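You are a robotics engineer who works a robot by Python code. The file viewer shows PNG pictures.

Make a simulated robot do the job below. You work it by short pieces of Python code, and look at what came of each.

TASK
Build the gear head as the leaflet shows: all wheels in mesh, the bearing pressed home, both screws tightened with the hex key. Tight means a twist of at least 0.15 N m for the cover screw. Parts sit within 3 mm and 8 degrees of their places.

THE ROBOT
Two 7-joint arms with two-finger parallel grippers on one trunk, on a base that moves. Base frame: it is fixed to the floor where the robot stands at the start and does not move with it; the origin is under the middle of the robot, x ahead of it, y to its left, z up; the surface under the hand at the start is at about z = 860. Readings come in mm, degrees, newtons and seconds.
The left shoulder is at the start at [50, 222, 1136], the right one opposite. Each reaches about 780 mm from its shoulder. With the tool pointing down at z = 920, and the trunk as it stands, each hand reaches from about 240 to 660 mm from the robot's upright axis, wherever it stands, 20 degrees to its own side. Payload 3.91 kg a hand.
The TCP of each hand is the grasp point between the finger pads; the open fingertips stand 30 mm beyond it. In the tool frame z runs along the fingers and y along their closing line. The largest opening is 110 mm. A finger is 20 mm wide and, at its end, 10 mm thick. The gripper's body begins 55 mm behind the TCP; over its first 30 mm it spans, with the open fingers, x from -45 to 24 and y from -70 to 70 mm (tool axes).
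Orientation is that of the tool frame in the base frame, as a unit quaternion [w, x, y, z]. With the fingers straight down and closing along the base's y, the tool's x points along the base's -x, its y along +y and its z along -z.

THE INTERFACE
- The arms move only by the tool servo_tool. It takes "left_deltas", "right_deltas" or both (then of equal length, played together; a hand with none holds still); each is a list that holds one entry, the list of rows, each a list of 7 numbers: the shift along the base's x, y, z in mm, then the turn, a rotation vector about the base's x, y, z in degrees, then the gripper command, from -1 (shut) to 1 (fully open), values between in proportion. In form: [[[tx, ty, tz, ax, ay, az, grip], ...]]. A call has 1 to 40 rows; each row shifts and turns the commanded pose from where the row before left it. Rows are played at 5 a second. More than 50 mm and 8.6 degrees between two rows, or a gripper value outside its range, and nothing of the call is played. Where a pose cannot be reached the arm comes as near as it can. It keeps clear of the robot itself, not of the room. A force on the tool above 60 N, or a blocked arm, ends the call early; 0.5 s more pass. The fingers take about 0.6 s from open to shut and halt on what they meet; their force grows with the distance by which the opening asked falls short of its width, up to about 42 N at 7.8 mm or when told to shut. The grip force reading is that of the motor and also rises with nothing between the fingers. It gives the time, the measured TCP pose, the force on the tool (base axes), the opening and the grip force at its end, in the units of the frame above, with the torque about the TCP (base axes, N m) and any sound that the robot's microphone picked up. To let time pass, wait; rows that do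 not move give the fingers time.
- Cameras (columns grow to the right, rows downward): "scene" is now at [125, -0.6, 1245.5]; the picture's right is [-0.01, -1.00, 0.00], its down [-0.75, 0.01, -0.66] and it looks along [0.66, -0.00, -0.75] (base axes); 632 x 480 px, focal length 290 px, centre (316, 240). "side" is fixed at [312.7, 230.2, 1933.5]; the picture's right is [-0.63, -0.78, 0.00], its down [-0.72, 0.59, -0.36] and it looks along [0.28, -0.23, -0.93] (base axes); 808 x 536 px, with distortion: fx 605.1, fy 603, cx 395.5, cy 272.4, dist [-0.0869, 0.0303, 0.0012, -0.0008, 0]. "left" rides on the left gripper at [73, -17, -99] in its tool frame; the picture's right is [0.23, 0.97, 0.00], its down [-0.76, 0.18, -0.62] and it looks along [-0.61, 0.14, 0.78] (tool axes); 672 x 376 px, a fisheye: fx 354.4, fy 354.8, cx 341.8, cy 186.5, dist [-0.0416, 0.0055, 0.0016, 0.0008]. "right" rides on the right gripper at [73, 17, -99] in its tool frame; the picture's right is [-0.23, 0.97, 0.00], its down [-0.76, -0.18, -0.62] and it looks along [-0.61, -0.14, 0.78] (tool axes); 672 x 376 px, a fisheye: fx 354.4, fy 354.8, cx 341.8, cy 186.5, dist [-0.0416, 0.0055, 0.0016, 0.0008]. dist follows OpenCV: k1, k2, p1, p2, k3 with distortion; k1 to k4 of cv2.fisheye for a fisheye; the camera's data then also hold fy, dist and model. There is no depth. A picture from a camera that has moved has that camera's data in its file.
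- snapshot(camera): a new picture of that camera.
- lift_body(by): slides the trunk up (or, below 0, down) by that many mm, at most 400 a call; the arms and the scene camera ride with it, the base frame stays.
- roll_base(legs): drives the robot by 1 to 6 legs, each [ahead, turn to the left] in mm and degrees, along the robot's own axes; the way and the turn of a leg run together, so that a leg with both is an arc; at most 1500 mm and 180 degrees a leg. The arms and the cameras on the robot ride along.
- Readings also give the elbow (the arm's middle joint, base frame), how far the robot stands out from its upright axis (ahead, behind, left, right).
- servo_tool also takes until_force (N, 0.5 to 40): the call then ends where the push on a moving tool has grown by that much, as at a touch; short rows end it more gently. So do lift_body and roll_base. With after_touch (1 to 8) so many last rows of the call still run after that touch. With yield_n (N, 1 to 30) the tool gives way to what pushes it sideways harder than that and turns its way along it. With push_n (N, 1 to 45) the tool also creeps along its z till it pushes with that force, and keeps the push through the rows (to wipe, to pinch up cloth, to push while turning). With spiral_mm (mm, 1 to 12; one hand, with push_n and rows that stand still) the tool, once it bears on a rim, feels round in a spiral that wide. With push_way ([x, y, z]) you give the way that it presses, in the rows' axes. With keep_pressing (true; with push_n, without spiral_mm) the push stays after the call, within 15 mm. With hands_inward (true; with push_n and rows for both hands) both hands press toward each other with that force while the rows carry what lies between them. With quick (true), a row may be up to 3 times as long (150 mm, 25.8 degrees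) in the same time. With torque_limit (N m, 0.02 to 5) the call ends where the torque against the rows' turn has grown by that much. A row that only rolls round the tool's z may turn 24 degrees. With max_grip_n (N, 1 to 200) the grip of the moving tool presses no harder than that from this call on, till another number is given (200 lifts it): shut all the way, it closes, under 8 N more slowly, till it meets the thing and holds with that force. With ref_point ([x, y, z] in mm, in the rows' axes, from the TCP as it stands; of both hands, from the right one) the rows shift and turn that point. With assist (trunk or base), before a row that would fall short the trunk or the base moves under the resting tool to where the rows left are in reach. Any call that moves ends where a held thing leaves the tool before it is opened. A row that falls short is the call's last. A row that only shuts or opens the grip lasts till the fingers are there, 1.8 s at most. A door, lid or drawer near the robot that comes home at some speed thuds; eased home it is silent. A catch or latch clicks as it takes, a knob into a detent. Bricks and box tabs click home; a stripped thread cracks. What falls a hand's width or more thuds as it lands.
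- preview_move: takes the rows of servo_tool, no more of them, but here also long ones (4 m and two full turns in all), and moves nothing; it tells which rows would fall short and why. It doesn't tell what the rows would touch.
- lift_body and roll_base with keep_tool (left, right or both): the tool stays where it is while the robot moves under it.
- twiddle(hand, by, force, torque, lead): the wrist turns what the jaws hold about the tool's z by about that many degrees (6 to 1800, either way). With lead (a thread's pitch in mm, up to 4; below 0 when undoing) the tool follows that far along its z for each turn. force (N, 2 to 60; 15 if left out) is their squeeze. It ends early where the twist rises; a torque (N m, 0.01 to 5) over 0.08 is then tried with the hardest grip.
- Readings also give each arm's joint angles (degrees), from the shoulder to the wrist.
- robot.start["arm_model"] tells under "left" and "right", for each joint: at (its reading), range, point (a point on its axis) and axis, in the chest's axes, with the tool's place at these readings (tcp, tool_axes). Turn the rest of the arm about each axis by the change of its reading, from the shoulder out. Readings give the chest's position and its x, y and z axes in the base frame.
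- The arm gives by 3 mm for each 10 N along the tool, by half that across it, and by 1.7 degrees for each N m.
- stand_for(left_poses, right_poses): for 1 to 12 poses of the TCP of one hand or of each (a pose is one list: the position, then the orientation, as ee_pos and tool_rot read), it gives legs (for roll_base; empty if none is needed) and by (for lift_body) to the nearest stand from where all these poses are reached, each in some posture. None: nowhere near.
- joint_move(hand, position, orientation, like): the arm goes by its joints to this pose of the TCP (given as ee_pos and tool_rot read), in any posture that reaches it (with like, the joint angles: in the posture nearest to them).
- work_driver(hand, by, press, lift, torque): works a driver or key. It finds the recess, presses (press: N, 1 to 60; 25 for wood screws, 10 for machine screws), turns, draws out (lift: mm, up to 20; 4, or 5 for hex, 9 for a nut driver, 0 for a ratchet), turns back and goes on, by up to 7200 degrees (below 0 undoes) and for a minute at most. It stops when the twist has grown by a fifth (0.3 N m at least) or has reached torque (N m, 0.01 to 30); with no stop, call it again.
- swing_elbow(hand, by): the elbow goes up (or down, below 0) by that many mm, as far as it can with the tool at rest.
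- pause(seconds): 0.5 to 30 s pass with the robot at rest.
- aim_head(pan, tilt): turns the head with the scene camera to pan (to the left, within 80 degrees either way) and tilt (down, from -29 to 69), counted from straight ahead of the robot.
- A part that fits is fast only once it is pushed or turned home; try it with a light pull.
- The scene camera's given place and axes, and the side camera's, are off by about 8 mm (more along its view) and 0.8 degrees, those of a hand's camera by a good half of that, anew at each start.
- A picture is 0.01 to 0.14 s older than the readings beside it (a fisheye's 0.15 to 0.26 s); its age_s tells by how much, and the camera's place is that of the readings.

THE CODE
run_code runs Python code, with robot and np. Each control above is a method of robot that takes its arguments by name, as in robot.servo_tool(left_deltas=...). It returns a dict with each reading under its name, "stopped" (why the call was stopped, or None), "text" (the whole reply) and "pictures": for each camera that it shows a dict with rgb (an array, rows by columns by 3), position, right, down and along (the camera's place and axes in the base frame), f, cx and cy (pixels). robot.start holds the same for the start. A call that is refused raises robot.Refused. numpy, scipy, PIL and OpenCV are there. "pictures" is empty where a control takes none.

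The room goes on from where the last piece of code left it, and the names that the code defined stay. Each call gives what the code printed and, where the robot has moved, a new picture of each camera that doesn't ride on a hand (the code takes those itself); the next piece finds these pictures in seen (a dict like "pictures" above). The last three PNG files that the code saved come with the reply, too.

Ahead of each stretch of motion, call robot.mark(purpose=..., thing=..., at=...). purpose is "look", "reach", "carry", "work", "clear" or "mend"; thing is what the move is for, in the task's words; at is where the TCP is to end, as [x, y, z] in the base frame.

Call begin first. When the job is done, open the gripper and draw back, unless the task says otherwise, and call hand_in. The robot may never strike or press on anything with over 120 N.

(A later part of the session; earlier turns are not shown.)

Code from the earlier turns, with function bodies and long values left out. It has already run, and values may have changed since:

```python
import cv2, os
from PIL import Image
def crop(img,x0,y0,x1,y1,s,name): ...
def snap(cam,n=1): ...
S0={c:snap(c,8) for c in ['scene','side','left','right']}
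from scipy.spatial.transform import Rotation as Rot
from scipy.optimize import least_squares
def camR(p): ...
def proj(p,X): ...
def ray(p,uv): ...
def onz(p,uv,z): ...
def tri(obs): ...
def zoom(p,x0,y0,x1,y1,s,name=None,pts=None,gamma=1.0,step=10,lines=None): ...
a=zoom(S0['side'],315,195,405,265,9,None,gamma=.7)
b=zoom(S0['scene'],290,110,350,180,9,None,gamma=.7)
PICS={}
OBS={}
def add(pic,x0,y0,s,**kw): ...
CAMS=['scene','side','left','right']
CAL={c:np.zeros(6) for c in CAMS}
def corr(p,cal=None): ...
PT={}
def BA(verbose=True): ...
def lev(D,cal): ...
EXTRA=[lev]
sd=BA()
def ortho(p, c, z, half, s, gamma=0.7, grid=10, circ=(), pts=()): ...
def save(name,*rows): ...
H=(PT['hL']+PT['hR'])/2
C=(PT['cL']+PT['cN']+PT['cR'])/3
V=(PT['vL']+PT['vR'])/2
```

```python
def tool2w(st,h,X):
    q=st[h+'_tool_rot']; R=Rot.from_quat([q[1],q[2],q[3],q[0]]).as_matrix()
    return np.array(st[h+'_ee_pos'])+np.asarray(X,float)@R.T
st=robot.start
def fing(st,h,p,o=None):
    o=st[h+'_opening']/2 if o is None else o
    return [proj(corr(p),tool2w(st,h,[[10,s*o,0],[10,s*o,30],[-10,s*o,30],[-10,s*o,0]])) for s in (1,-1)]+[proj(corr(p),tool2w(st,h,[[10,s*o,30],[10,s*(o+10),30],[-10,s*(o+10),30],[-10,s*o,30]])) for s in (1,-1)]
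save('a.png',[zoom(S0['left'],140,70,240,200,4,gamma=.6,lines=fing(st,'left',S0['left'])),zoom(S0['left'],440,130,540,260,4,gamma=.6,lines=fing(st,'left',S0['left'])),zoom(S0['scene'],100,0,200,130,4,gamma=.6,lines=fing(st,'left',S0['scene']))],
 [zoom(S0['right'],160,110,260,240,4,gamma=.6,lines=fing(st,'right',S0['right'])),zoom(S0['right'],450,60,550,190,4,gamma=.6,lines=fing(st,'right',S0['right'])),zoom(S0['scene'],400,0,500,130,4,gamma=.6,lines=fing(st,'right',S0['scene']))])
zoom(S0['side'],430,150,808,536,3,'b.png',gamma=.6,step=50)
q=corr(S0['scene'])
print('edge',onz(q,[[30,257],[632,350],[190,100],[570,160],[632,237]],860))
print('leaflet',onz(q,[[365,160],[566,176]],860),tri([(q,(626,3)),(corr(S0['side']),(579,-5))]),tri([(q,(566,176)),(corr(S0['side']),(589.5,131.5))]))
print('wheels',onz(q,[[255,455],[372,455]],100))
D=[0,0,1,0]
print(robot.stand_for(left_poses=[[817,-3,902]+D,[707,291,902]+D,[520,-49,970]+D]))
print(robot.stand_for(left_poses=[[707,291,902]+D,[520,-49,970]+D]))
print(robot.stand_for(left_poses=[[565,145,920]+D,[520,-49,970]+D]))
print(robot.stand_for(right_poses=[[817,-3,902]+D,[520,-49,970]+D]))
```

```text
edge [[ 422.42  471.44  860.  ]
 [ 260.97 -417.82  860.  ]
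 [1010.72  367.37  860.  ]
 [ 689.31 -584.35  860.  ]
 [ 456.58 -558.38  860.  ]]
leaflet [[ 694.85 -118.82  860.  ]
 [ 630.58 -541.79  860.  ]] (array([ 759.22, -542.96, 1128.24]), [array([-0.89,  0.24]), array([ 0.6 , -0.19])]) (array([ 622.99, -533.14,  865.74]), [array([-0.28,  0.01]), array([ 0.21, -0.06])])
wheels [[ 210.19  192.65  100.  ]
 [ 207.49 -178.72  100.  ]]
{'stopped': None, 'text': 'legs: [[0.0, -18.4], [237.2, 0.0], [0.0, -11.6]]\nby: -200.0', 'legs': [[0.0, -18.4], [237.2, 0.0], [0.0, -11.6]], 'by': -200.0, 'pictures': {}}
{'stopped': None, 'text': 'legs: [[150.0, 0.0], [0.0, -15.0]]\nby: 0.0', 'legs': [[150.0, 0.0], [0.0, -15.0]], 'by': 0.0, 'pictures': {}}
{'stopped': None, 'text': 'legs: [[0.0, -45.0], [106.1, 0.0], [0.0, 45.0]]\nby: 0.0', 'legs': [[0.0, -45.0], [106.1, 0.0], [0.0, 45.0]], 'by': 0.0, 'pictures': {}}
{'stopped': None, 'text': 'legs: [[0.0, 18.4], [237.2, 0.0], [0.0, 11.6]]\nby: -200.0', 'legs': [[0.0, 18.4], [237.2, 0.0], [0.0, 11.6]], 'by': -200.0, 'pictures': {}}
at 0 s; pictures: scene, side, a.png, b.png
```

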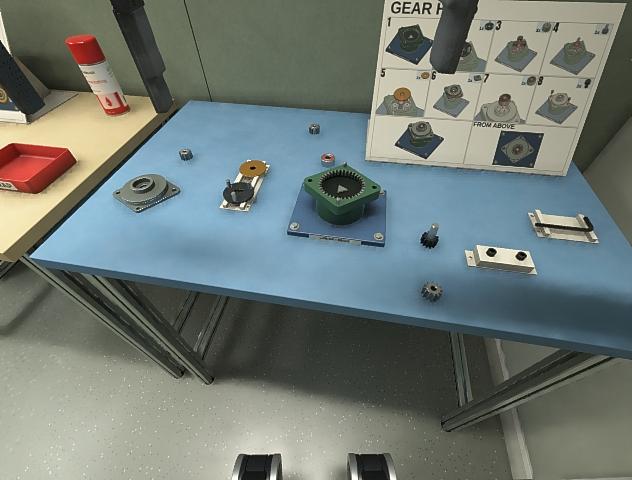

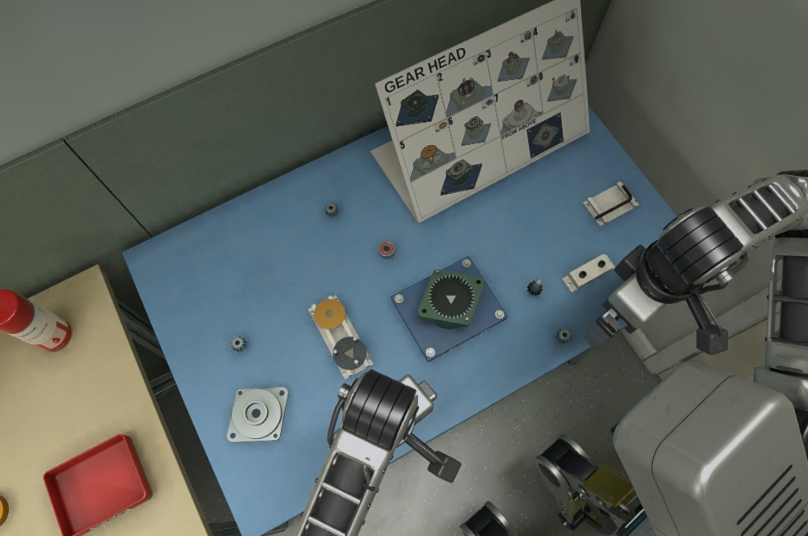

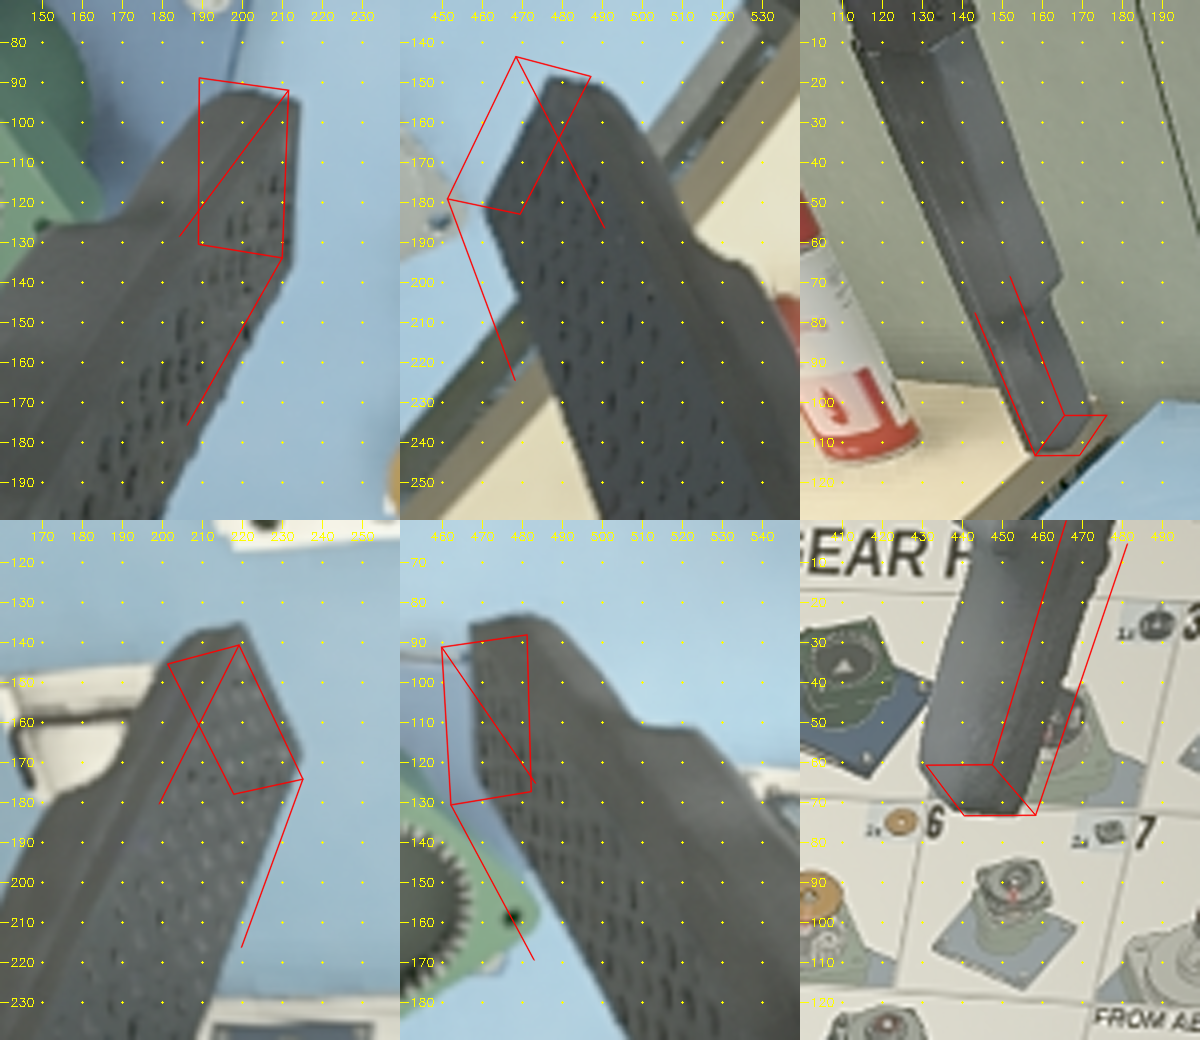

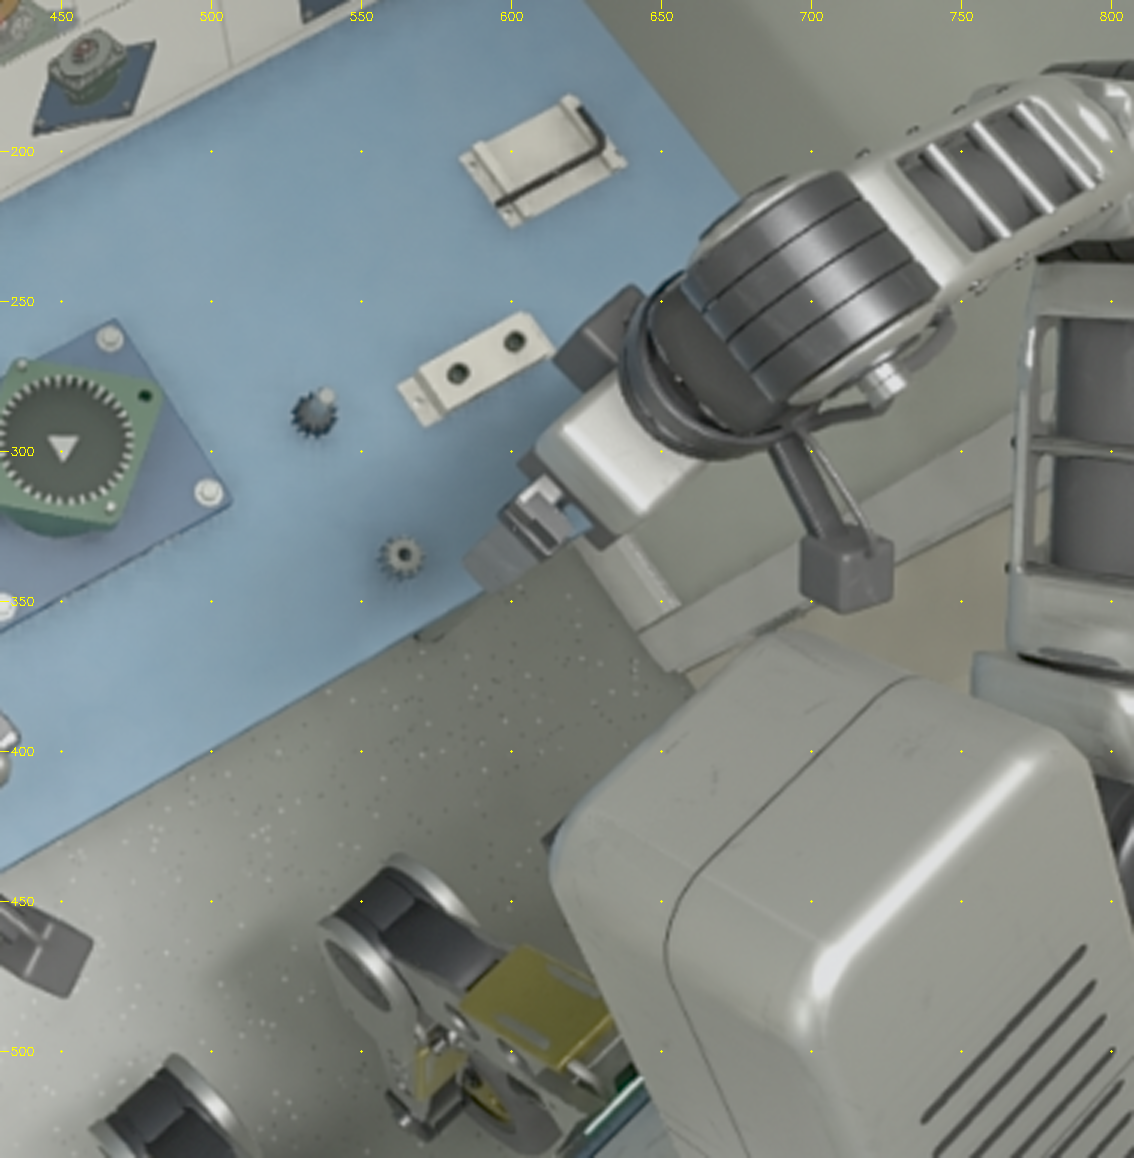

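```python
qs,qd=corr(S0['scene']),corr(S0['side'])
print('knee',tri([(qs,(370,456)),(qd,(551,444))]),tri([(qs,(259,456)),(qd,(474,511))]))
AM=robot.start['arm_model']
def fk(h,j,full=False):
    m=AM[h]; R=np.eye(3); t=np.zeros(3); P=[]
    for i in range(7):
        a=np.array(m['axis'][i]); a=a/np.linalg.norm(a); p=np.array(m['point'][i]); P.append(R@p+t)
        Ri=Rot.from_rotvec(a*np.radians(j[i]-m['at'][i])).as_matrix()
        t=t+R@(p-Ri@p); R=R@Ri
    T=np.array(m['tool_axes']).T
    out=(R@np.array(m['tcp'])+t,R@T)
    return out+(np.array(P),) if full else out
Rz=lambda a:Rot.from_euler('z',a,degrees=True).as_matrix()
Ry=lambda a:Rot.from_euler('y',a,degrees=True).as_matrix()
Rx=lambda a:Rot.from_euler('x',a,degrees=True).as_matrix()
RD=np.diag([-1.,1,-1])
def down(yaw): return Rz(yaw)@RD
def rv(R): return np.degrees(Rot.from_matrix(R).as_rotvec())
def ik(h,p,R,base,j0=None,z=1136):
    B=Rz(base[2]); pc=B.T@(np.array(p,float)-[base[0],base[1],z]); Rc=B.T@R
    m=AM[h]; lo,hi=np.array(m['range']).T
    j0=np.clip(m['at'] if j0 is None else j0,lo+2,hi-2)
    def f(j):
        a,b=fk(h,j); return np.concatenate([a-pc,3*rv(b@Rc.T),.003*(j-j0)])
    s=least_squares(f,j0,bounds=(lo+1,hi-1)); return s.x,np.linalg.norm(s.fun[:6])
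for d,hd in [(170,-10.3),(185,-10.3),(170,-17),(160,-20)]:
    b=[d*np.cos(np.radians(10.3)),-d*np.sin(np.radians(10.3)),hd]; print(b)
    for h,n,p,y in [('left','pF',[817,-3,900],-10),('left','pL',[707,291,900],0),('left','H',[520,-49,965],-40),('right','H',[520,-73,965],0),('right','sun',[446,-197,920],0),('right','s1',[406,-279,912],0),('right','s2',[398,-322,912],0),('left','hR',[510,-103,1040],-30),('right','hL',[530,5,980],60)]:
        j,e=ik(h,p,down(y),b); print('  ',n,j.round(0),round(e,1))
def phase(p,c,z,r,N,sector=None):
    q=corr(p); a=np.radians(np.arange(0,360,.5))
    g=p['rgb'].astype(np.float32)[...,0]
    v=0
    for rr in np.atleast_1d(r):
        uv=proj(q,np.stack([c[0]+rr*np.cos(a),c[1]+rr*np.sin(a),np.full_like(a,z)],-1)).astype(np.float32)
        v=v+cv2.remap(g,uv[None,:,0],uv[None,:,1],cv2.INTER_CUBIC)[0]
    w=np.ones_like(a) if sector is None else np.clip(np.cos(np.clip(((np.degrees(a)-sector[0]+180)%360-180)/sector[1],-1,1)*np.pi/2),0,1)**2
    F=np.sum(w*(v-np.average(v,weights=w))*np.exp(1j*N*a))/w.sum()
    return round(np.degrees(np.angle(F))/N,2),round(abs(F)/len(np.atleast_1d(r)),1)
for k in CAMS: print(k,'ring',phase(S0[k],H,H[2],[35,36,37],36))
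for n in ['pN','pL','pF']: print(n,[phase(S0[k],PT[n],PT[n][2],[11.5,12.5],12) for k in ['side','scene','right']])
save('a.png',[ortho(S0[k],PT['pN'],PT['pN'][2],22,10,circ=[(*PT['pN'][:2],14)]) for k in ['side','right','scene']])
```

```text
knee (array([ 182.38, -123.95,  444.1 ]), [array([ 1.  , -0.81]), array([-0.34,  1.11])]) (array([185.39, 119.85, 456.89]), [array([ 1.29, -2.04]), array([0.26, 1.96])])
[np.float64(167.2604564487021), np.float64(-30.396376569779434), -10.3]
   pF [ 85.  -4. -89.   8.  88. -85.  12.] 3.1
   pL [ 83.  65. -90.  82.  88. -84.  28.] 0.0
   H [ 89.  25. -86. 115.  91. -94.  60.] 0.0
   H [ 96.  12. -93. 104. -84.  87. -99.] 0.0
   sun [ 89.  41. -95. 131. -94.  86. -99.] 0.0
   s1 [  89.   63.  -98.  141.  -97.   85. -112.] 0.0
   s2 [  90.   74.  -99.  141.  -97.   84. -123.] 0.0
   hR [ 99.  14. -81. 104. 101. -99.  72.] 0.0
   hL [  98.   -3.  -91.   90.  -82.   88. -158.] 0.0
[np.float64(182.01873201770522), np.float64(-33.07840979652468), -10.3]
   pF [ 86.   6. -91.  29.  90. -85.  23.] 0.0
   pL [ 83.  67. -90.  87.  88. -84.  30.] 0.0
   H [ 89.  26. -85. 118.  91. -94.  63.] 0.0
   H [ 97.  13. -93. 107. -84.  87. -96.] 0.0
   sun [ 89.  41. -95. 134. -95.  86. -97.] 0.0
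   s1 [  78.   64.  -87.  143.  -98.   90. -111.] 4.0
   s2 [  78.   75.  -87.  143.  -98.   88. -123.] 3.9
   hR [ 99.  14. -81. 107. 102. -98.  75.] 0.0
   hL [  98.   -3.  -91.   93.  -82.   88. -155.] 0.0
[np.float64(167.2604564487021), np.float64(-30.396376569779434), -17]
   pF [ 86.  19. -91.  39.  89. -85.  28.] 0.0
   pL [ 84.  76. -91.  89.  89. -83.  29.] 0.0
   H [ 89.  34. -85. 121.  91. -94.  64.] 0.0
   H [  97.    5.  -93.   98.  -83.   86. -104.] 0.0
   sun [  90.   33.  -96.  126.  -93.   86. -104.] 0.0
   s1 [  89.   53.  -97.  135.  -96.   85. -115.] 0.0
   s2 [  89.   63.  -98.  136.  -96.   84. -124.] 0.0
   hR [ 98.  22. -80. 110. 102. -99.  77.] 0.0
   hL [  98.  -10.  -91.   84.  -82.   88. -163.] 0.0
[np.float64(157.42160606936667), np.float64(-28.60835441861594), -20]
   pF [ 85.  23. -90.  40.  89. -85.  28.] 0.0
   pL [ 84.  80. -92.  88.  89. -82.  29.] 0.0
   H [ 89.  38. -85. 122.  92. -94.  64.] 0.0
   H [  97.    1.  -94.   93.  -83.   86. -108.] 0.0
   sun [  90.   29.  -96.  121.  -93.   85. -108.] 0.0
   s1 [  89.   48.  -97.  131.  -95.   85. -117.] 0.0
   s2 [  89.   58.  -97.  131.  -95.   84. -126.] 0.0
   hR [  98.   26.  -80.  111.  102. -100.   77.] 0.0
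   hL [  99.  -14.  -92.   78.  -81.   88. -168.] 0.0
scene ring (np.float64(4.77), np.float64(17.2))
side ring (np.float64(4.73), np.float64(14.6))
left ring (np.float64(4.7), np.float64(13.5))
right ring (np.float64(4.66), np.float64(10.1))
pN [(np.float64(-11.4), np.float64(2.7)), (np.float64(-11.3), np.float64(7.0)), (np.float64(-10.75), np.float64(7.4))]
pL [(np.float64(14.23), np.float64(6.1)), (np.float64(8.07), np.float64(1.3)), (np.float64(-14.32), np.float64(0.5))]
pF [(np.float64(-0.58), np.float64(2.4)), (np.float64(-3.01), np.float64(2.3)), (np.float64(-3.95), np.float64(0.0))]
at 0 s; pictures: a.png
```

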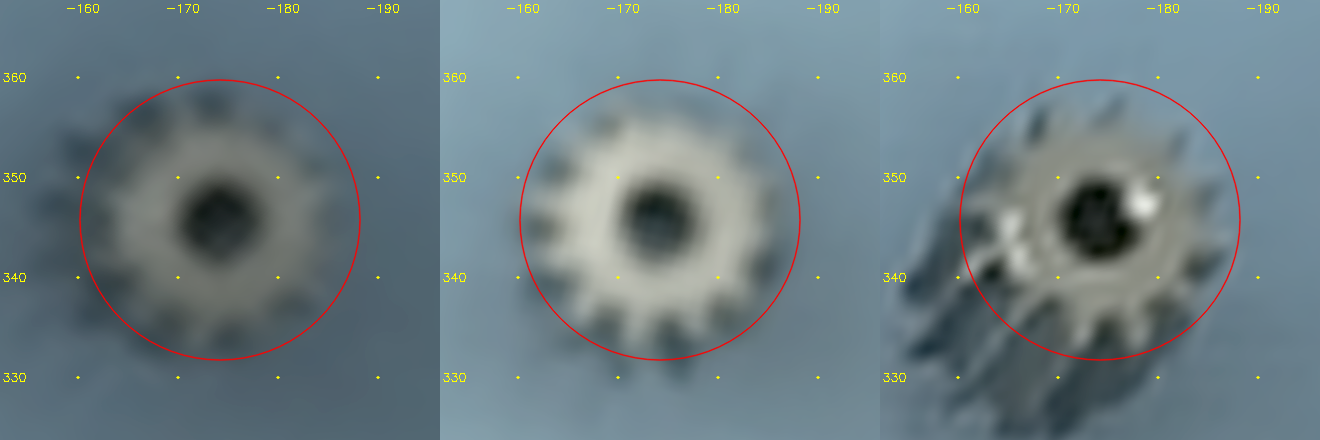

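```python
from scipy.interpolate import PchipInterpolator
def q2R(q): return Rot.from_quat([q[1],q[2],q[3],q[0]]).as_matrix()
def R2q(R): q=Rot.from_matrix(R).as_quat(); return [q[3],q[0],q[1],q[2]]
ST=robot.start
CMD={'left':[np.array([393.9,191.9,1150.3]),down(0),110.],'right':[np.array([311.0,-140.3,1210.5]),down(0),110.]}
g_of=lambda o:float(np.clip(o/55-1,-1,1))
def rep(h,r=None):
    r=r or ST; R=q2R(r[h+'_tool_rot'])
    print(h,'t',r['clock'],'stop',r['stopped'],'| pos',r[h+'_ee_pos'],'cmd',CMD[h][0],'rot',rv(R@RD.T),'| F',r[h+'_wrist_force'],'T',r[h+'_wrist_torque'],'open',r[h+'_opening'],'gf',r[h+'_gripper_force'])
def path(h,wps,R=None,o=None,v=40,w=7,n=None,rot_span=(0,1),o_span=(0,1)):
    p0,R0,o0=CMD[h]; R=R0 if R is None else R; o=o0 if o is None else o
    W=np.vstack([p0,np.array(wps,float).reshape(-1,3)])
    # rounded polyline
    P=W
    if len(W)>2:
        L=[W[0]]
        for i in range(1,len(W)-1):
            a,b=W[i-1]-W[i],W[i+1]-W[i]; la,lb=np.linalg.norm(a),np.linalg.norm(b)
            A=W[i]+a/la*min(la*.5,60); B=W[i]+b/lb*min(lb*.5,60)
            for t in np.linspace(0,1,12): L.append((1-t)**2*A+2*t*(1-t)*W[i]+t*t*B)
        P=np.array(L+[W[-1]])
    s=np.concatenate([[0],np.cumsum(np.linalg.norm(np.diff(P,axis=0),axis=1)+1e-9)])
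    dr=rv(R@R0.T)
    if n is None: n=int(max(2,np.ceil(1.5*s[-1]/v),np.ceil(1.5*np.linalg.norm(dr)/w/(rot_span[1]-rot_span[0]))))
    t=np.arange(n+1)/n; sm=lambda t:(lambda u:u*u*(3-2*u))(np.clip(t,0,1))
    X=np.stack([np.interp(sm(t)*s[-1],s,P[:,k]) for k in range(3)],-1)
    a=sm((t-rot_span[0])/(rot_span[1]-rot_span[0])); oo=o0+(o-o0)*np.clip((t-o_span[0])/(o_span[1]-o_span[0]),0,1)
    rows=[[*map(float,X[i+1]-X[i]),*map(float,dr*(a[i+1]-a[i])),g_of(oo[i+1])] for i in range(n)]
    return rows,[W[-1].copy(),R,o]
def go(h,wps,R=None,o=None,v=40,w=7,n=None,rot_span=(0,1),o_span=(0,.7),hold=0,pre=False,quiet=False,**kw):
    global ST
    rows,end=path(h,wps,R,o,v,w,n,rot_span,o_span)
    rows+= [[0,0,0,0,0,0,rows[-1][6]]]*hold
    if pre: print(len(rows),robot.preview_move(**{h+'_deltas':[rows]})['text']); return
    ST=robot.servo_tool(**{h+'_deltas':[rows]},**kw); CMD[h]=end
    if not quiet: rep(h)
    if ST['stopped'] or kw: print(extra(ST))
    return ST
def extra(r):
    return [l for l in r['text'].split('\n') if not any(l.startswith(k+':') for k in robot.start)]
def shot(cam,name,n=6):
    p=snap(cam,n); p['cam']=cam; PICS[name]=p
    if cam in CMD:
        p['cmd']=[CMD[cam][0].copy(),CMD[cam][1].copy()]; p['st']={k:v for k,v in ST.items() if k!='pictures'}
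    return p
robot.mark(purpose='reach',thing='planet wheel',at=[346,-174,900])
go('right',[346,-174,990],down(3),48,pre=True)
r=go('right',[346,-174,990],down(3),48,hold=1)
print(r['text'],r['pictures'].keys())
p=shot('right','r1'); print(p['position'])
zoom(p,0,0,672,376,2,'a.png',step=50,gamma=.8)
```

```text
9 every row is in reach
right t 2.2 stop None | pos [346.8, -174.0, 990.3] cmd [ 346. -174.  990.] rot [0.11 0.11 2.98] | F [0.9, 0.1, -0.8] T [0.04, 0.0, -0.02] open 48.3 gf 0.2
clock: 2.2
left_ee_pos: [393.7, 191.6, 1150.0]
left_tool_rot: [0.001, 0.0, 1.0, 0.001]
left_wrist_force: [0.4, -0.1, 0.2]
left_wrist_torque: [0.02, 0.01, 0.04]
left_opening: 110.1
left_gripper_force: 0.0
left_joint angles: [107.9, 44.1, -73.2, 101.6, 110.3, -115.2, 64.1]
left_elbow: [263.9, 414.3, 1209.3]
right_ee_pos: [346.8, -174.0, 990.3]
right_tool_rot: [-0.001, -0.026, 1.0, 0.001]
right_wrist_force: [0.9, 0.1, -0.8]
right_wrist_torque: [0.04, 0.0, -0.02]
right_opening: 48.3
right_gripper_force: 0.2
right_joint angles: [104.1, 52.0, -96.3, 125.5, -80.0, 88.9, -110.0]
right_elbow: [244.5, -447.2, 1183.8]
right joints allow a turn about the tool's z of: [280.0, -60.0]
trunk travel left (down, up): [-378.0, 104.0]
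robot x, y, heading: [-3.4, -1.5, -0.2]
stands out: [439.0, 293.0, 484.0, 506.0]
chest position: [0.4, -0.3, 1137.8]
chest axes: [[1.0, 0.0, 0.0], [0.0, 1.0, 0.0], [0.0, 0.0, 1.0]]
head pan, tilt: [-0.4, 48.8] dict_keys([])
[ 274.2 -161.7 1088.9]
at 2 s; pictures: scene, side, a.png
```

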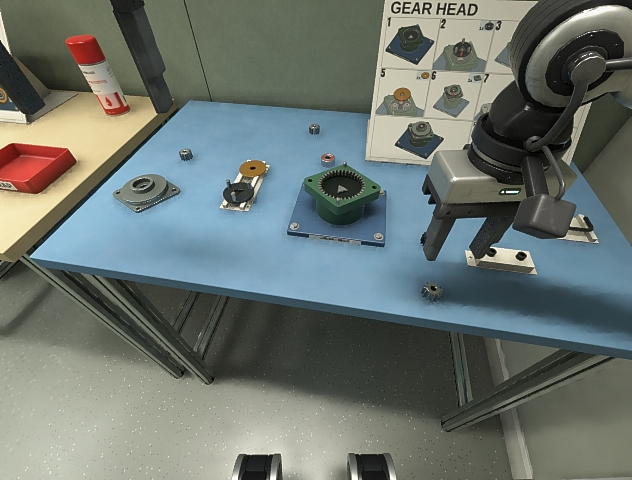

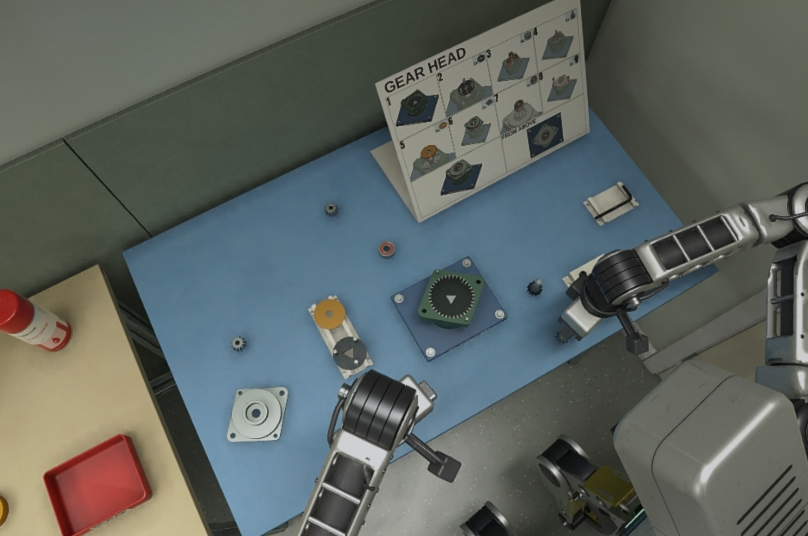

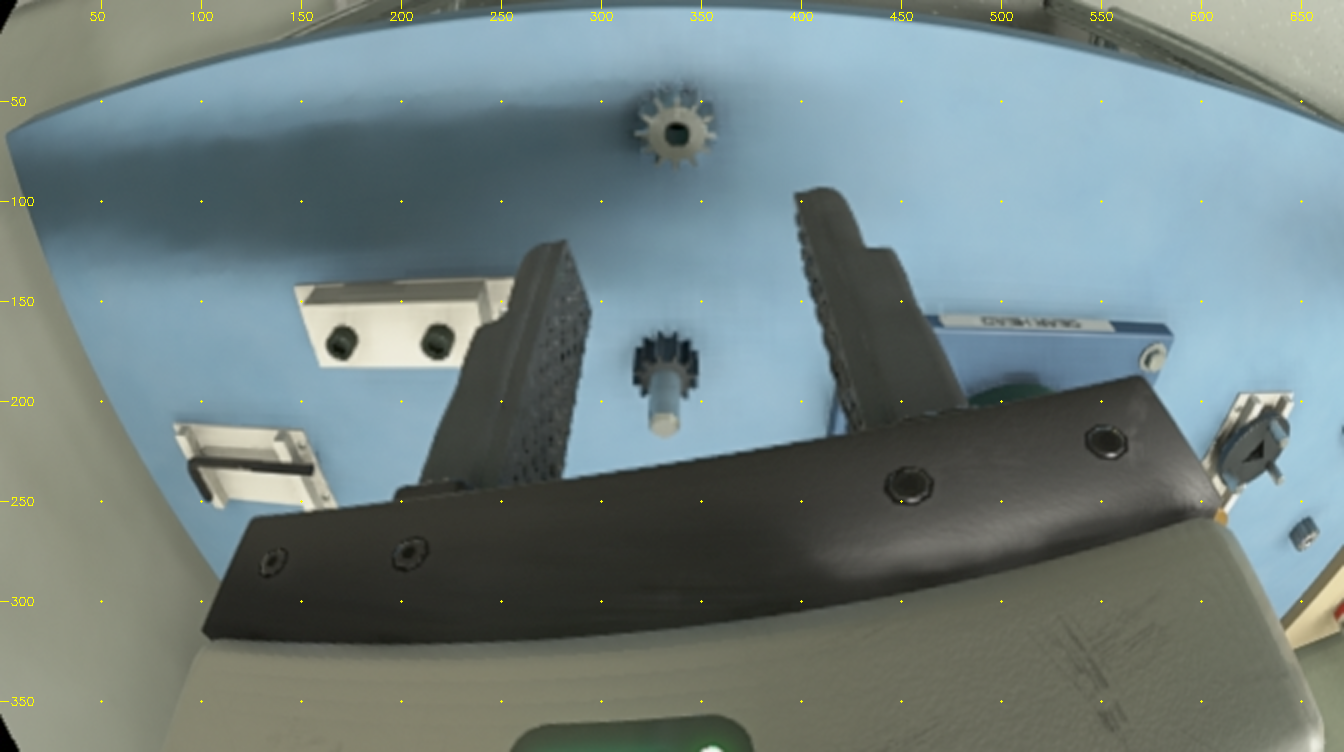

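```python
p=PICS['r1']; sc=shot('scene','scene1')
save('a.png',[zoom(p,310,35,370,95,8,gamma=.8),zoom(p,305,160,365,220,8,gamma=.8),zoom(p,560,155,660,245,6,gamma=.8)],[zoom(p,80,130,260,260,6,gamma=.8)])
save('b.png',[zoom(p,250,105,310,175,9,gamma=.7),zoom(p,380,80,440,150,9,gamma=.7)],[zoom(sc,410,200,520,275,9,gamma=.6)])
zoom(sc,370,10,530,165,8,'c.png',step=0)
```

```text
at 2 s; pictures: a.png, b.png, c.png
```

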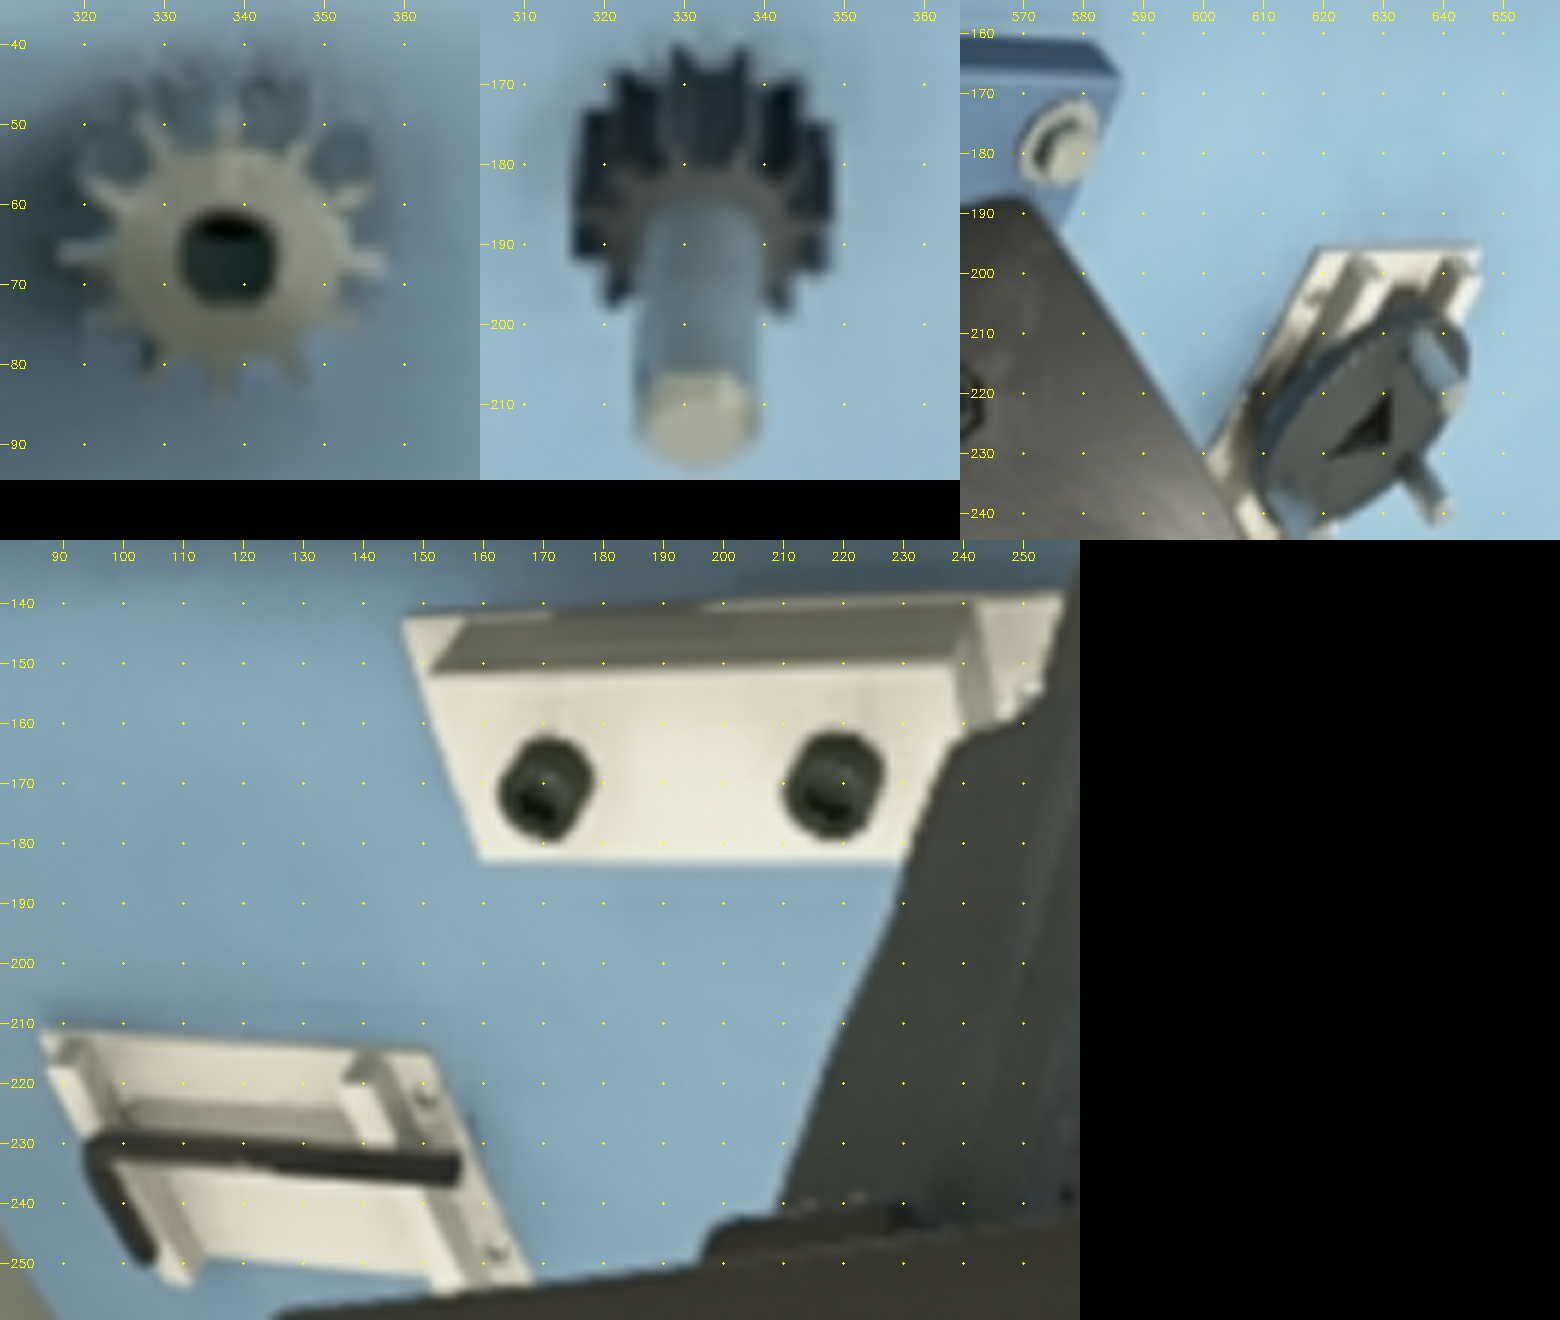

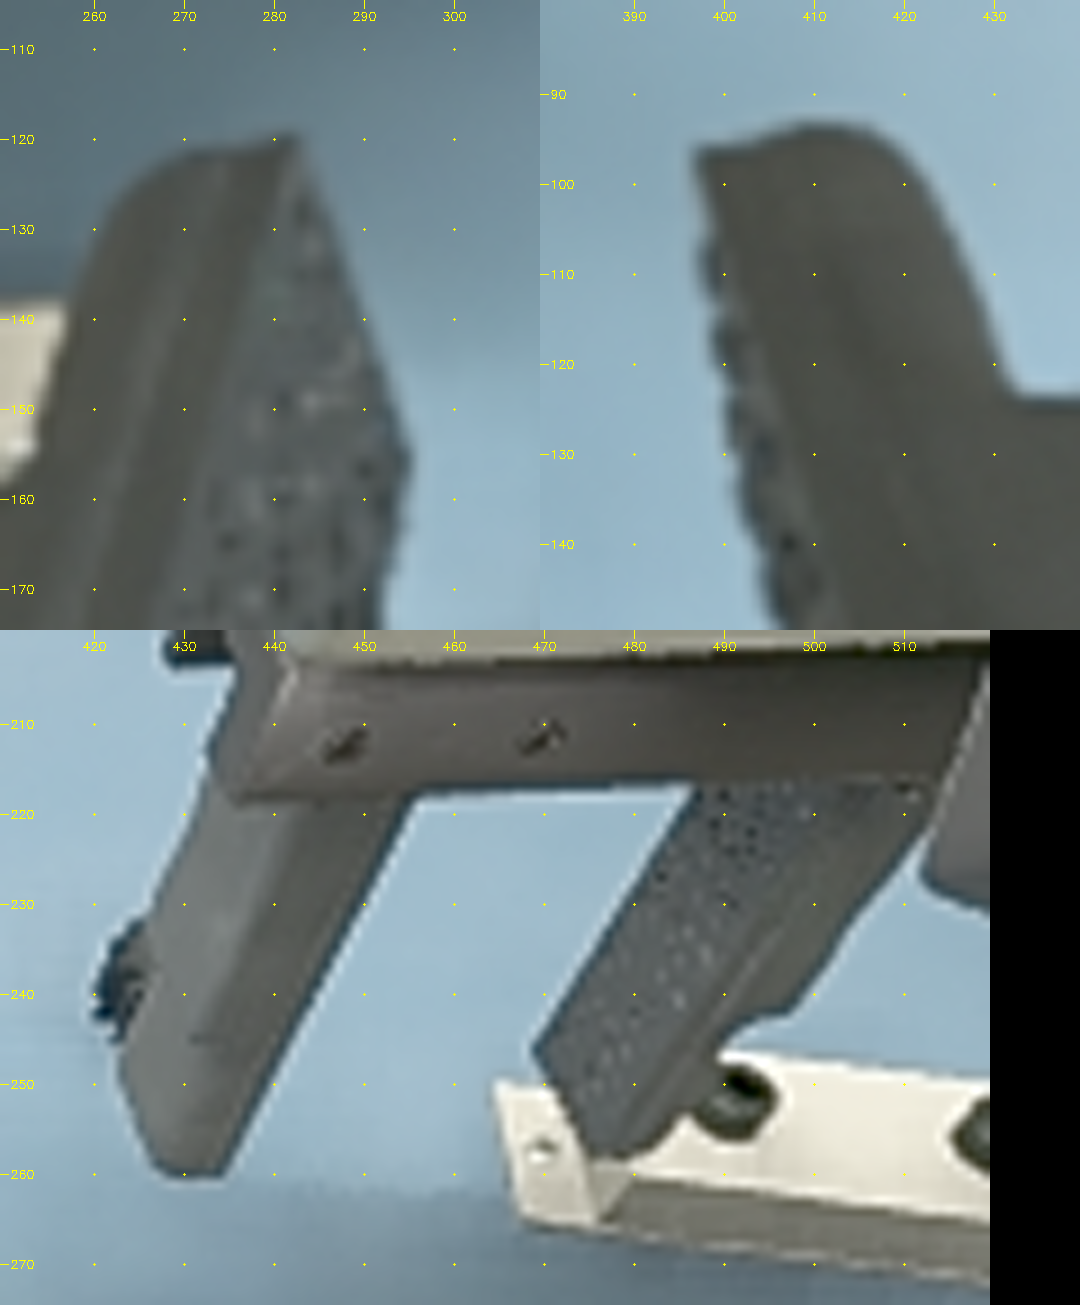

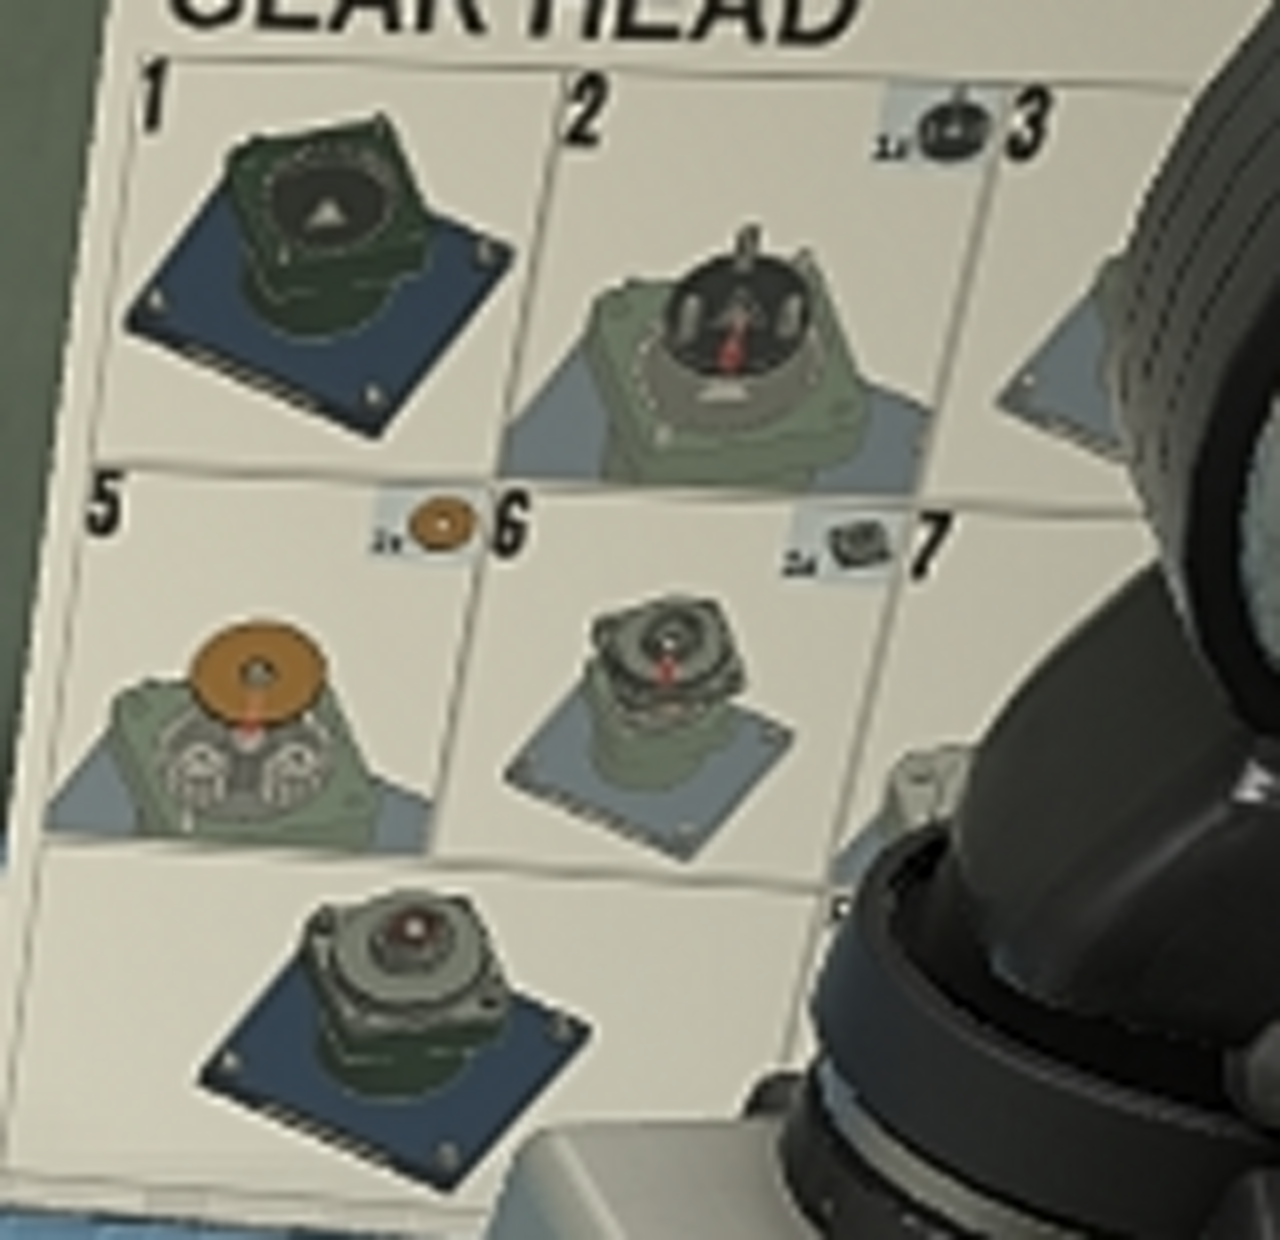

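```python
MOUNT={h:(np.array([73,17*(1 if h=='right' else -1),-99.]),q2R(robot.start[h+'_tool_rot']).T@camR(S0[h])) for h in CMD}
def setpose(p,pos=None,R=None):
    h=p['cam']; st=p['st']
    if 'given' not in p: p['given']=p['position'].copy()
    pos=np.array(st[h+'_ee_pos']) if pos is None else pos; R=q2R(st[h+'_tool_rot']) if R is None else R
    p['tcp']=pos; p['R']=R
    p['position']=pos+R@MOUNT[h][0]; p['right'],p['down'],p['along']=(R@MOUNT[h][1]).T
for h in CMD: S0[h]['st']=robot.start; setpose(S0[h])
setpose(PICS['r1']); st1=PICS['r1']['st']
_shot=shot
def shot(cam,name,n=6):
    p=_shot(cam,name,n)
    if cam in CMD: setpose(p)
    return p
def addp(pic,**kw):
    for k,v in kw.items(): OBS[(pic,k)]=np.array(v,float)
addp('r1',pN=(337.8,66.8),sun=(331.6,211.8),bNL=(576,178.2),trNR=(619,195.7),trNL=(646.8,195.5),btNR=(151,152),btNL=(238,150),btFR=(159.5,183.2),kbNR=(85.7,211),kbNL=(151.3,214.7),kL=(156.3,234.3))
FING=[('right0',robot.start,'right',(1,-1),(220.3,134.8)),('right0',robot.start,'right',(-1,-1),(235.3,168)),('right0',robot.start,'right',(1,1),(466.8,85.5)),('right0',robot.start,'right',(-1,1),(468.5,124)),
('left0',robot.start,'left',(1,-1),(214.6,94.5)),('left0',robot.start,'left',(-1,-1),(212.6,136)),('left0',robot.start,'left',(1,1),(476.8,148.2)),('left0',robot.start,'left',(-1,1),(460.2,181.5)),
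('r1',st1,'right',(1,-1),(282.7,119)),('r1',st1,'right',(-1,-1),(295.2,154.5)),('r1',st1,'right',(1,1),(396.2,96)),
('scene1',st1,'right',(1,-1),(475.7,258.7)),('scene1',st1,'right',(-1,-1),(468.5,246)),('scene1',st1,'right',(1,1),(434.5,260.2)),
('scene0',robot.start,'right',(1,1),(453.5,73.3)),('scene0',robot.start,'left',(1,-1),(156.5,112.5))]
FP=np.array([10,0,30.]); DP={}
def corr(p,cal=None,dp=None):
    e=CAL[p['cam']] if cal is None else cal
    dp=p.get('dp',np.zeros(6)) if dp is None else dp
    R=camR(p); R2=Rot.from_rotvec(np.radians(dp[3:])).as_matrix()@R@Rot.from_rotvec(np.radians(e[3:])).as_matrix()
    q=dict(p); q['position']=p['position']+R@e[:3]+dp[:3]; q['right'],q['down'],q['along']=R2.T
    return q
def BA(verbose=True):
    global FP
    cnt={}
    for (_,k) in OBS: cnt[k]=cnt.get(k,0)+1
    names=sorted(k for k in cnt if cnt[k]>=2)
    for n in names:
        if n not in PT: PT[n]=tri([(corr(PICS[p]),uv) for (p,k),uv in OBS.items() if k==n])[0]
    idx={n:i for i,n in enumerate(names)}; by={}
    for (p,k),uv in OBS.items():
        if k in idx: by.setdefault(p,[]).append((idx[k],uv,k))
    hp=[p for p in by if PICS[p]['cam'] in CMD or 'psig' in PICS[p]]
    o=27+6*len(hp)
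    x0=np.concatenate([CAL[c] for c in CAMS]+[FP]+[PICS[p].get('dp',np.zeros(6)) for p in hp]+[PT[n] for n in names])
    def res(x,show=False):
        cal={c:x[6*i:6*i+6] for i,c in enumerate(CAMS)}; fp=x[24:27]; X=x[o:].reshape(-1,3); r=[]
        dp={p:x[27+6*i:33+6*i] for i,p in enumerate(hp)}
        for p,L in by.items():
            q=corr(PICS[p],cal[PICS[p]['cam']],dp.get(p))
            e=proj(q,X[[l[0] for l in L]])-np.array([l[1] for l in L]); r.append(e.ravel()/PICS[p].get('sig',.35))
            if show: print(p,'rms %.2f'%np.sqrt((e**2).mean()),dp.get(p),[(l[2],ee.round(1)) for l,ee in zip(L,e) if np.abs(ee).max()>.9])
        Q={p:corr(PICS[p],cal[PICS[p]['cam']],np.zeros(6)) for p in {f[0] for f in FING}}; E=[]
        for p,st,h,(a,b),uv in FING:
            e=proj(Q[p],tool2w(st,h,[a*fp[0],b*(st[h+'_opening']/2+fp[1]),fp[2]]))-uv; r.append(e/.7); E.append(e)
        if show: print('fing',np.array(E).T.round(1))
        r.append((fp-[10,0,30])/[1,1,.7])
        for p in hp: r.append(dp[p]/PICS[p].get('psig',np.array([.4,.4,.4,.08,.08,.08])))
        for c in CAMS:
            s=np.array([5,5,8,.5,.5,.5])*(1 if c in('scene','side') else .55); r.append(cal[c]/s)
        D={n:X[i] for n,i in idx.items()}
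        for f in EXTRA: r.append(np.ravel(f(D,cal)))
        return np.concatenate(r)
    s=least_squares(res,x0,loss='soft_l1',f_scale=2,max_nfev=12,x_scale='jac')
    for i,c in enumerate(CAMS): CAL[c]=s.x[6*i:6*i+6]
    FP=s.x[24:27]
    for i,p in enumerate(hp): PICS[p]['dp']=s.x[27+6*i:33+6*i]
    for n in names: PT[n]=s.x[o+3*idx[n]:o+3+3*idx[n]]
    sd=np.sqrt(np.diag(np.linalg.inv(s.jac.T@s.jac)))
    if verbose:
        res(s.x,True); print('FP',FP)
        for i,c in enumerate(CAMS): print(c,CAL[c],sd[6*i:6*i+6])
    return {n:sd[o+3*idx[n]:o+3+3*idx[n]] for n in names}
sd=BA()
for n in ['pN','pL','pF','sun','hL','hR','cN','cL','cR','trNL','bbNL','kL']: print(n,PT[n],sd[n])
p=PICS['r1']; print(phase(p,PT['pN'],PT['pN'][2],[11.5,12.5,13.3],12))
save('a.png',[ortho(p,PT['pN'],PT['pN'][2],22,14,circ=[(*PT['pN'][:2],14),(*PT['pN'][:2],4)])])
```

```text
side0 rms 0.19 None []
left0 rms 0.21 [ 0.18  0.31  0.09  0.03 -0.03  0.06] []
right0 rms 0.23 [-0.03 -0.05 -0.3   0.04  0.04  0.01] []
scene0 rms 0.21 None []
r1 rms 0.22 [-0.01  0.06  0.43 -0.02 -0.04  0.01] []
fing [[ 0.1  0.3 -0.4 -0.1 -0.1  0.1  0.  -0.5 -0.4 -0.2  0.7 -1.2 -0.3 -0.6  0.5 -0.2]
 [-0.1 -0.3 -0.4 -0.4 -0.3 -0.9  0.   0.8  0.4  0.7  0.1 -0.4  0.1  0.1 -0.5  0.4]]
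FP [ 9.65  0.96 30.01]
scene [ 6.36 -0.    3.05 -0.69 -0.25  0.05] [0.64 0.82 0.66 0.11 0.1  0.08]
side [-3.61  1.61  3.47  0.13 -0.41 -0.05] [2.87 3.44 2.06 0.19 0.15 0.11]
left [-2.01 -2.49  4.43 -0.14  0.1   0.25] [0.42 0.6  0.74 0.16 0.13 0.09]
right [-1.23  4.25 -5.37 -0.03  0.29 -0.32] [0.34 0.59 0.78 0.14 0.11 0.09]
pN [ 348.06 -177.31  875.7 ] [0.6  0.48 1.38]
pL [709.16 290.44 875.71] [1.7  1.07 1.38]
pF [820.51  -3.85 875.68] [1.9  1.07 1.39]
sun [ 448.86 -200.03  901.25] [0.86 0.54 1.28]
hL [531.92   3.1  929.41] [0.98 0.57 1.2 ]
hR [ 512.66 -105.4   929.4 ] [0.89 0.56 1.19]
cN [543.31 146.   892.55] [1.18 0.65 1.54]
cL [580.37 163.5  892.5 ] [1.32 0.7  1.59]
cR [577.09 122.11 891.7 ] [1.55 0.74 2.25]
trNL [537.24 178.65 860.59] [1.07 0.71 1.3 ]
bbNL [ 399.06 -251.02  860.48] [0.88 0.92 1.65]
kL [ 478.35 -392.15  872.34] [1.27 1.39 1.72]
(np.float64(-11.38), np.float64(6.1))
at 2 s; pictures: a.png
```

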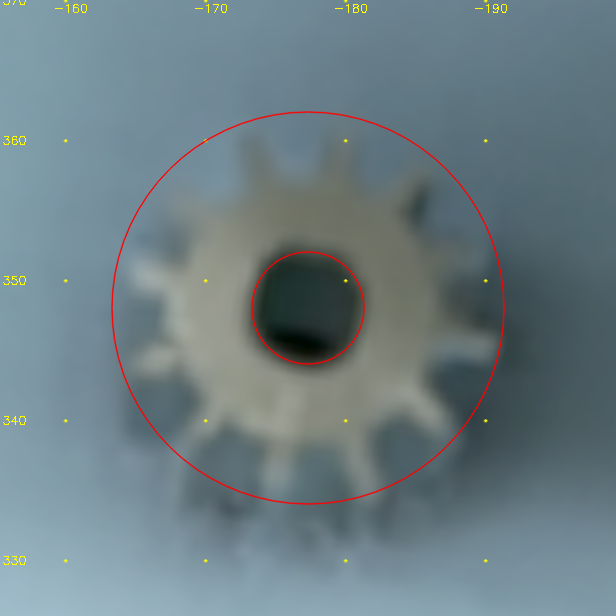

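```python
def sync(h,rot=False):
    CMD[h][0]=np.array(ST[h+'_ee_pos'],float)
    if rot: CMD[h][1]=q2R(ST[h+'_tool_rot'])
sync('right')
go('right',[348,-177.3,912],down(3.6),42,v=30,hold=1)
p=shot('right','r2'); print(p['given']-p['position'])
print(phase(p,PT['pN'],PT['pN'][2],[11.5,12.5,13.3],12))
save('a.png',[ortho(p,PT['pN'],PT['pN'][2],22,14,circ=[(*PT['pN'][:2],13.5),(*PT['pN'][:2],4)]),zoom(p,300,85,385,165,8)])
zoom(p,0,0,672,376,2,'b.png',step=50,gamma=.8,pts=proj(corr(p),np.array(list(PT.values()))))
```

```text
right t 3.5 stop None | pos [347.9, -179.0, 912.7] cmd [ 348.  -177.3  912. ] rot [0.11 0.11 3.44] | F [-1.4, 0.0, -0.8] T [-0.01, 0.0, -0.01] open 42.1 gf 0.0
[ 1.08  0.4  -1.28]
(np.float64(-10.93), np.float64(5.2))
at 3 s; pictures: scene, side, a.png, b.png
```

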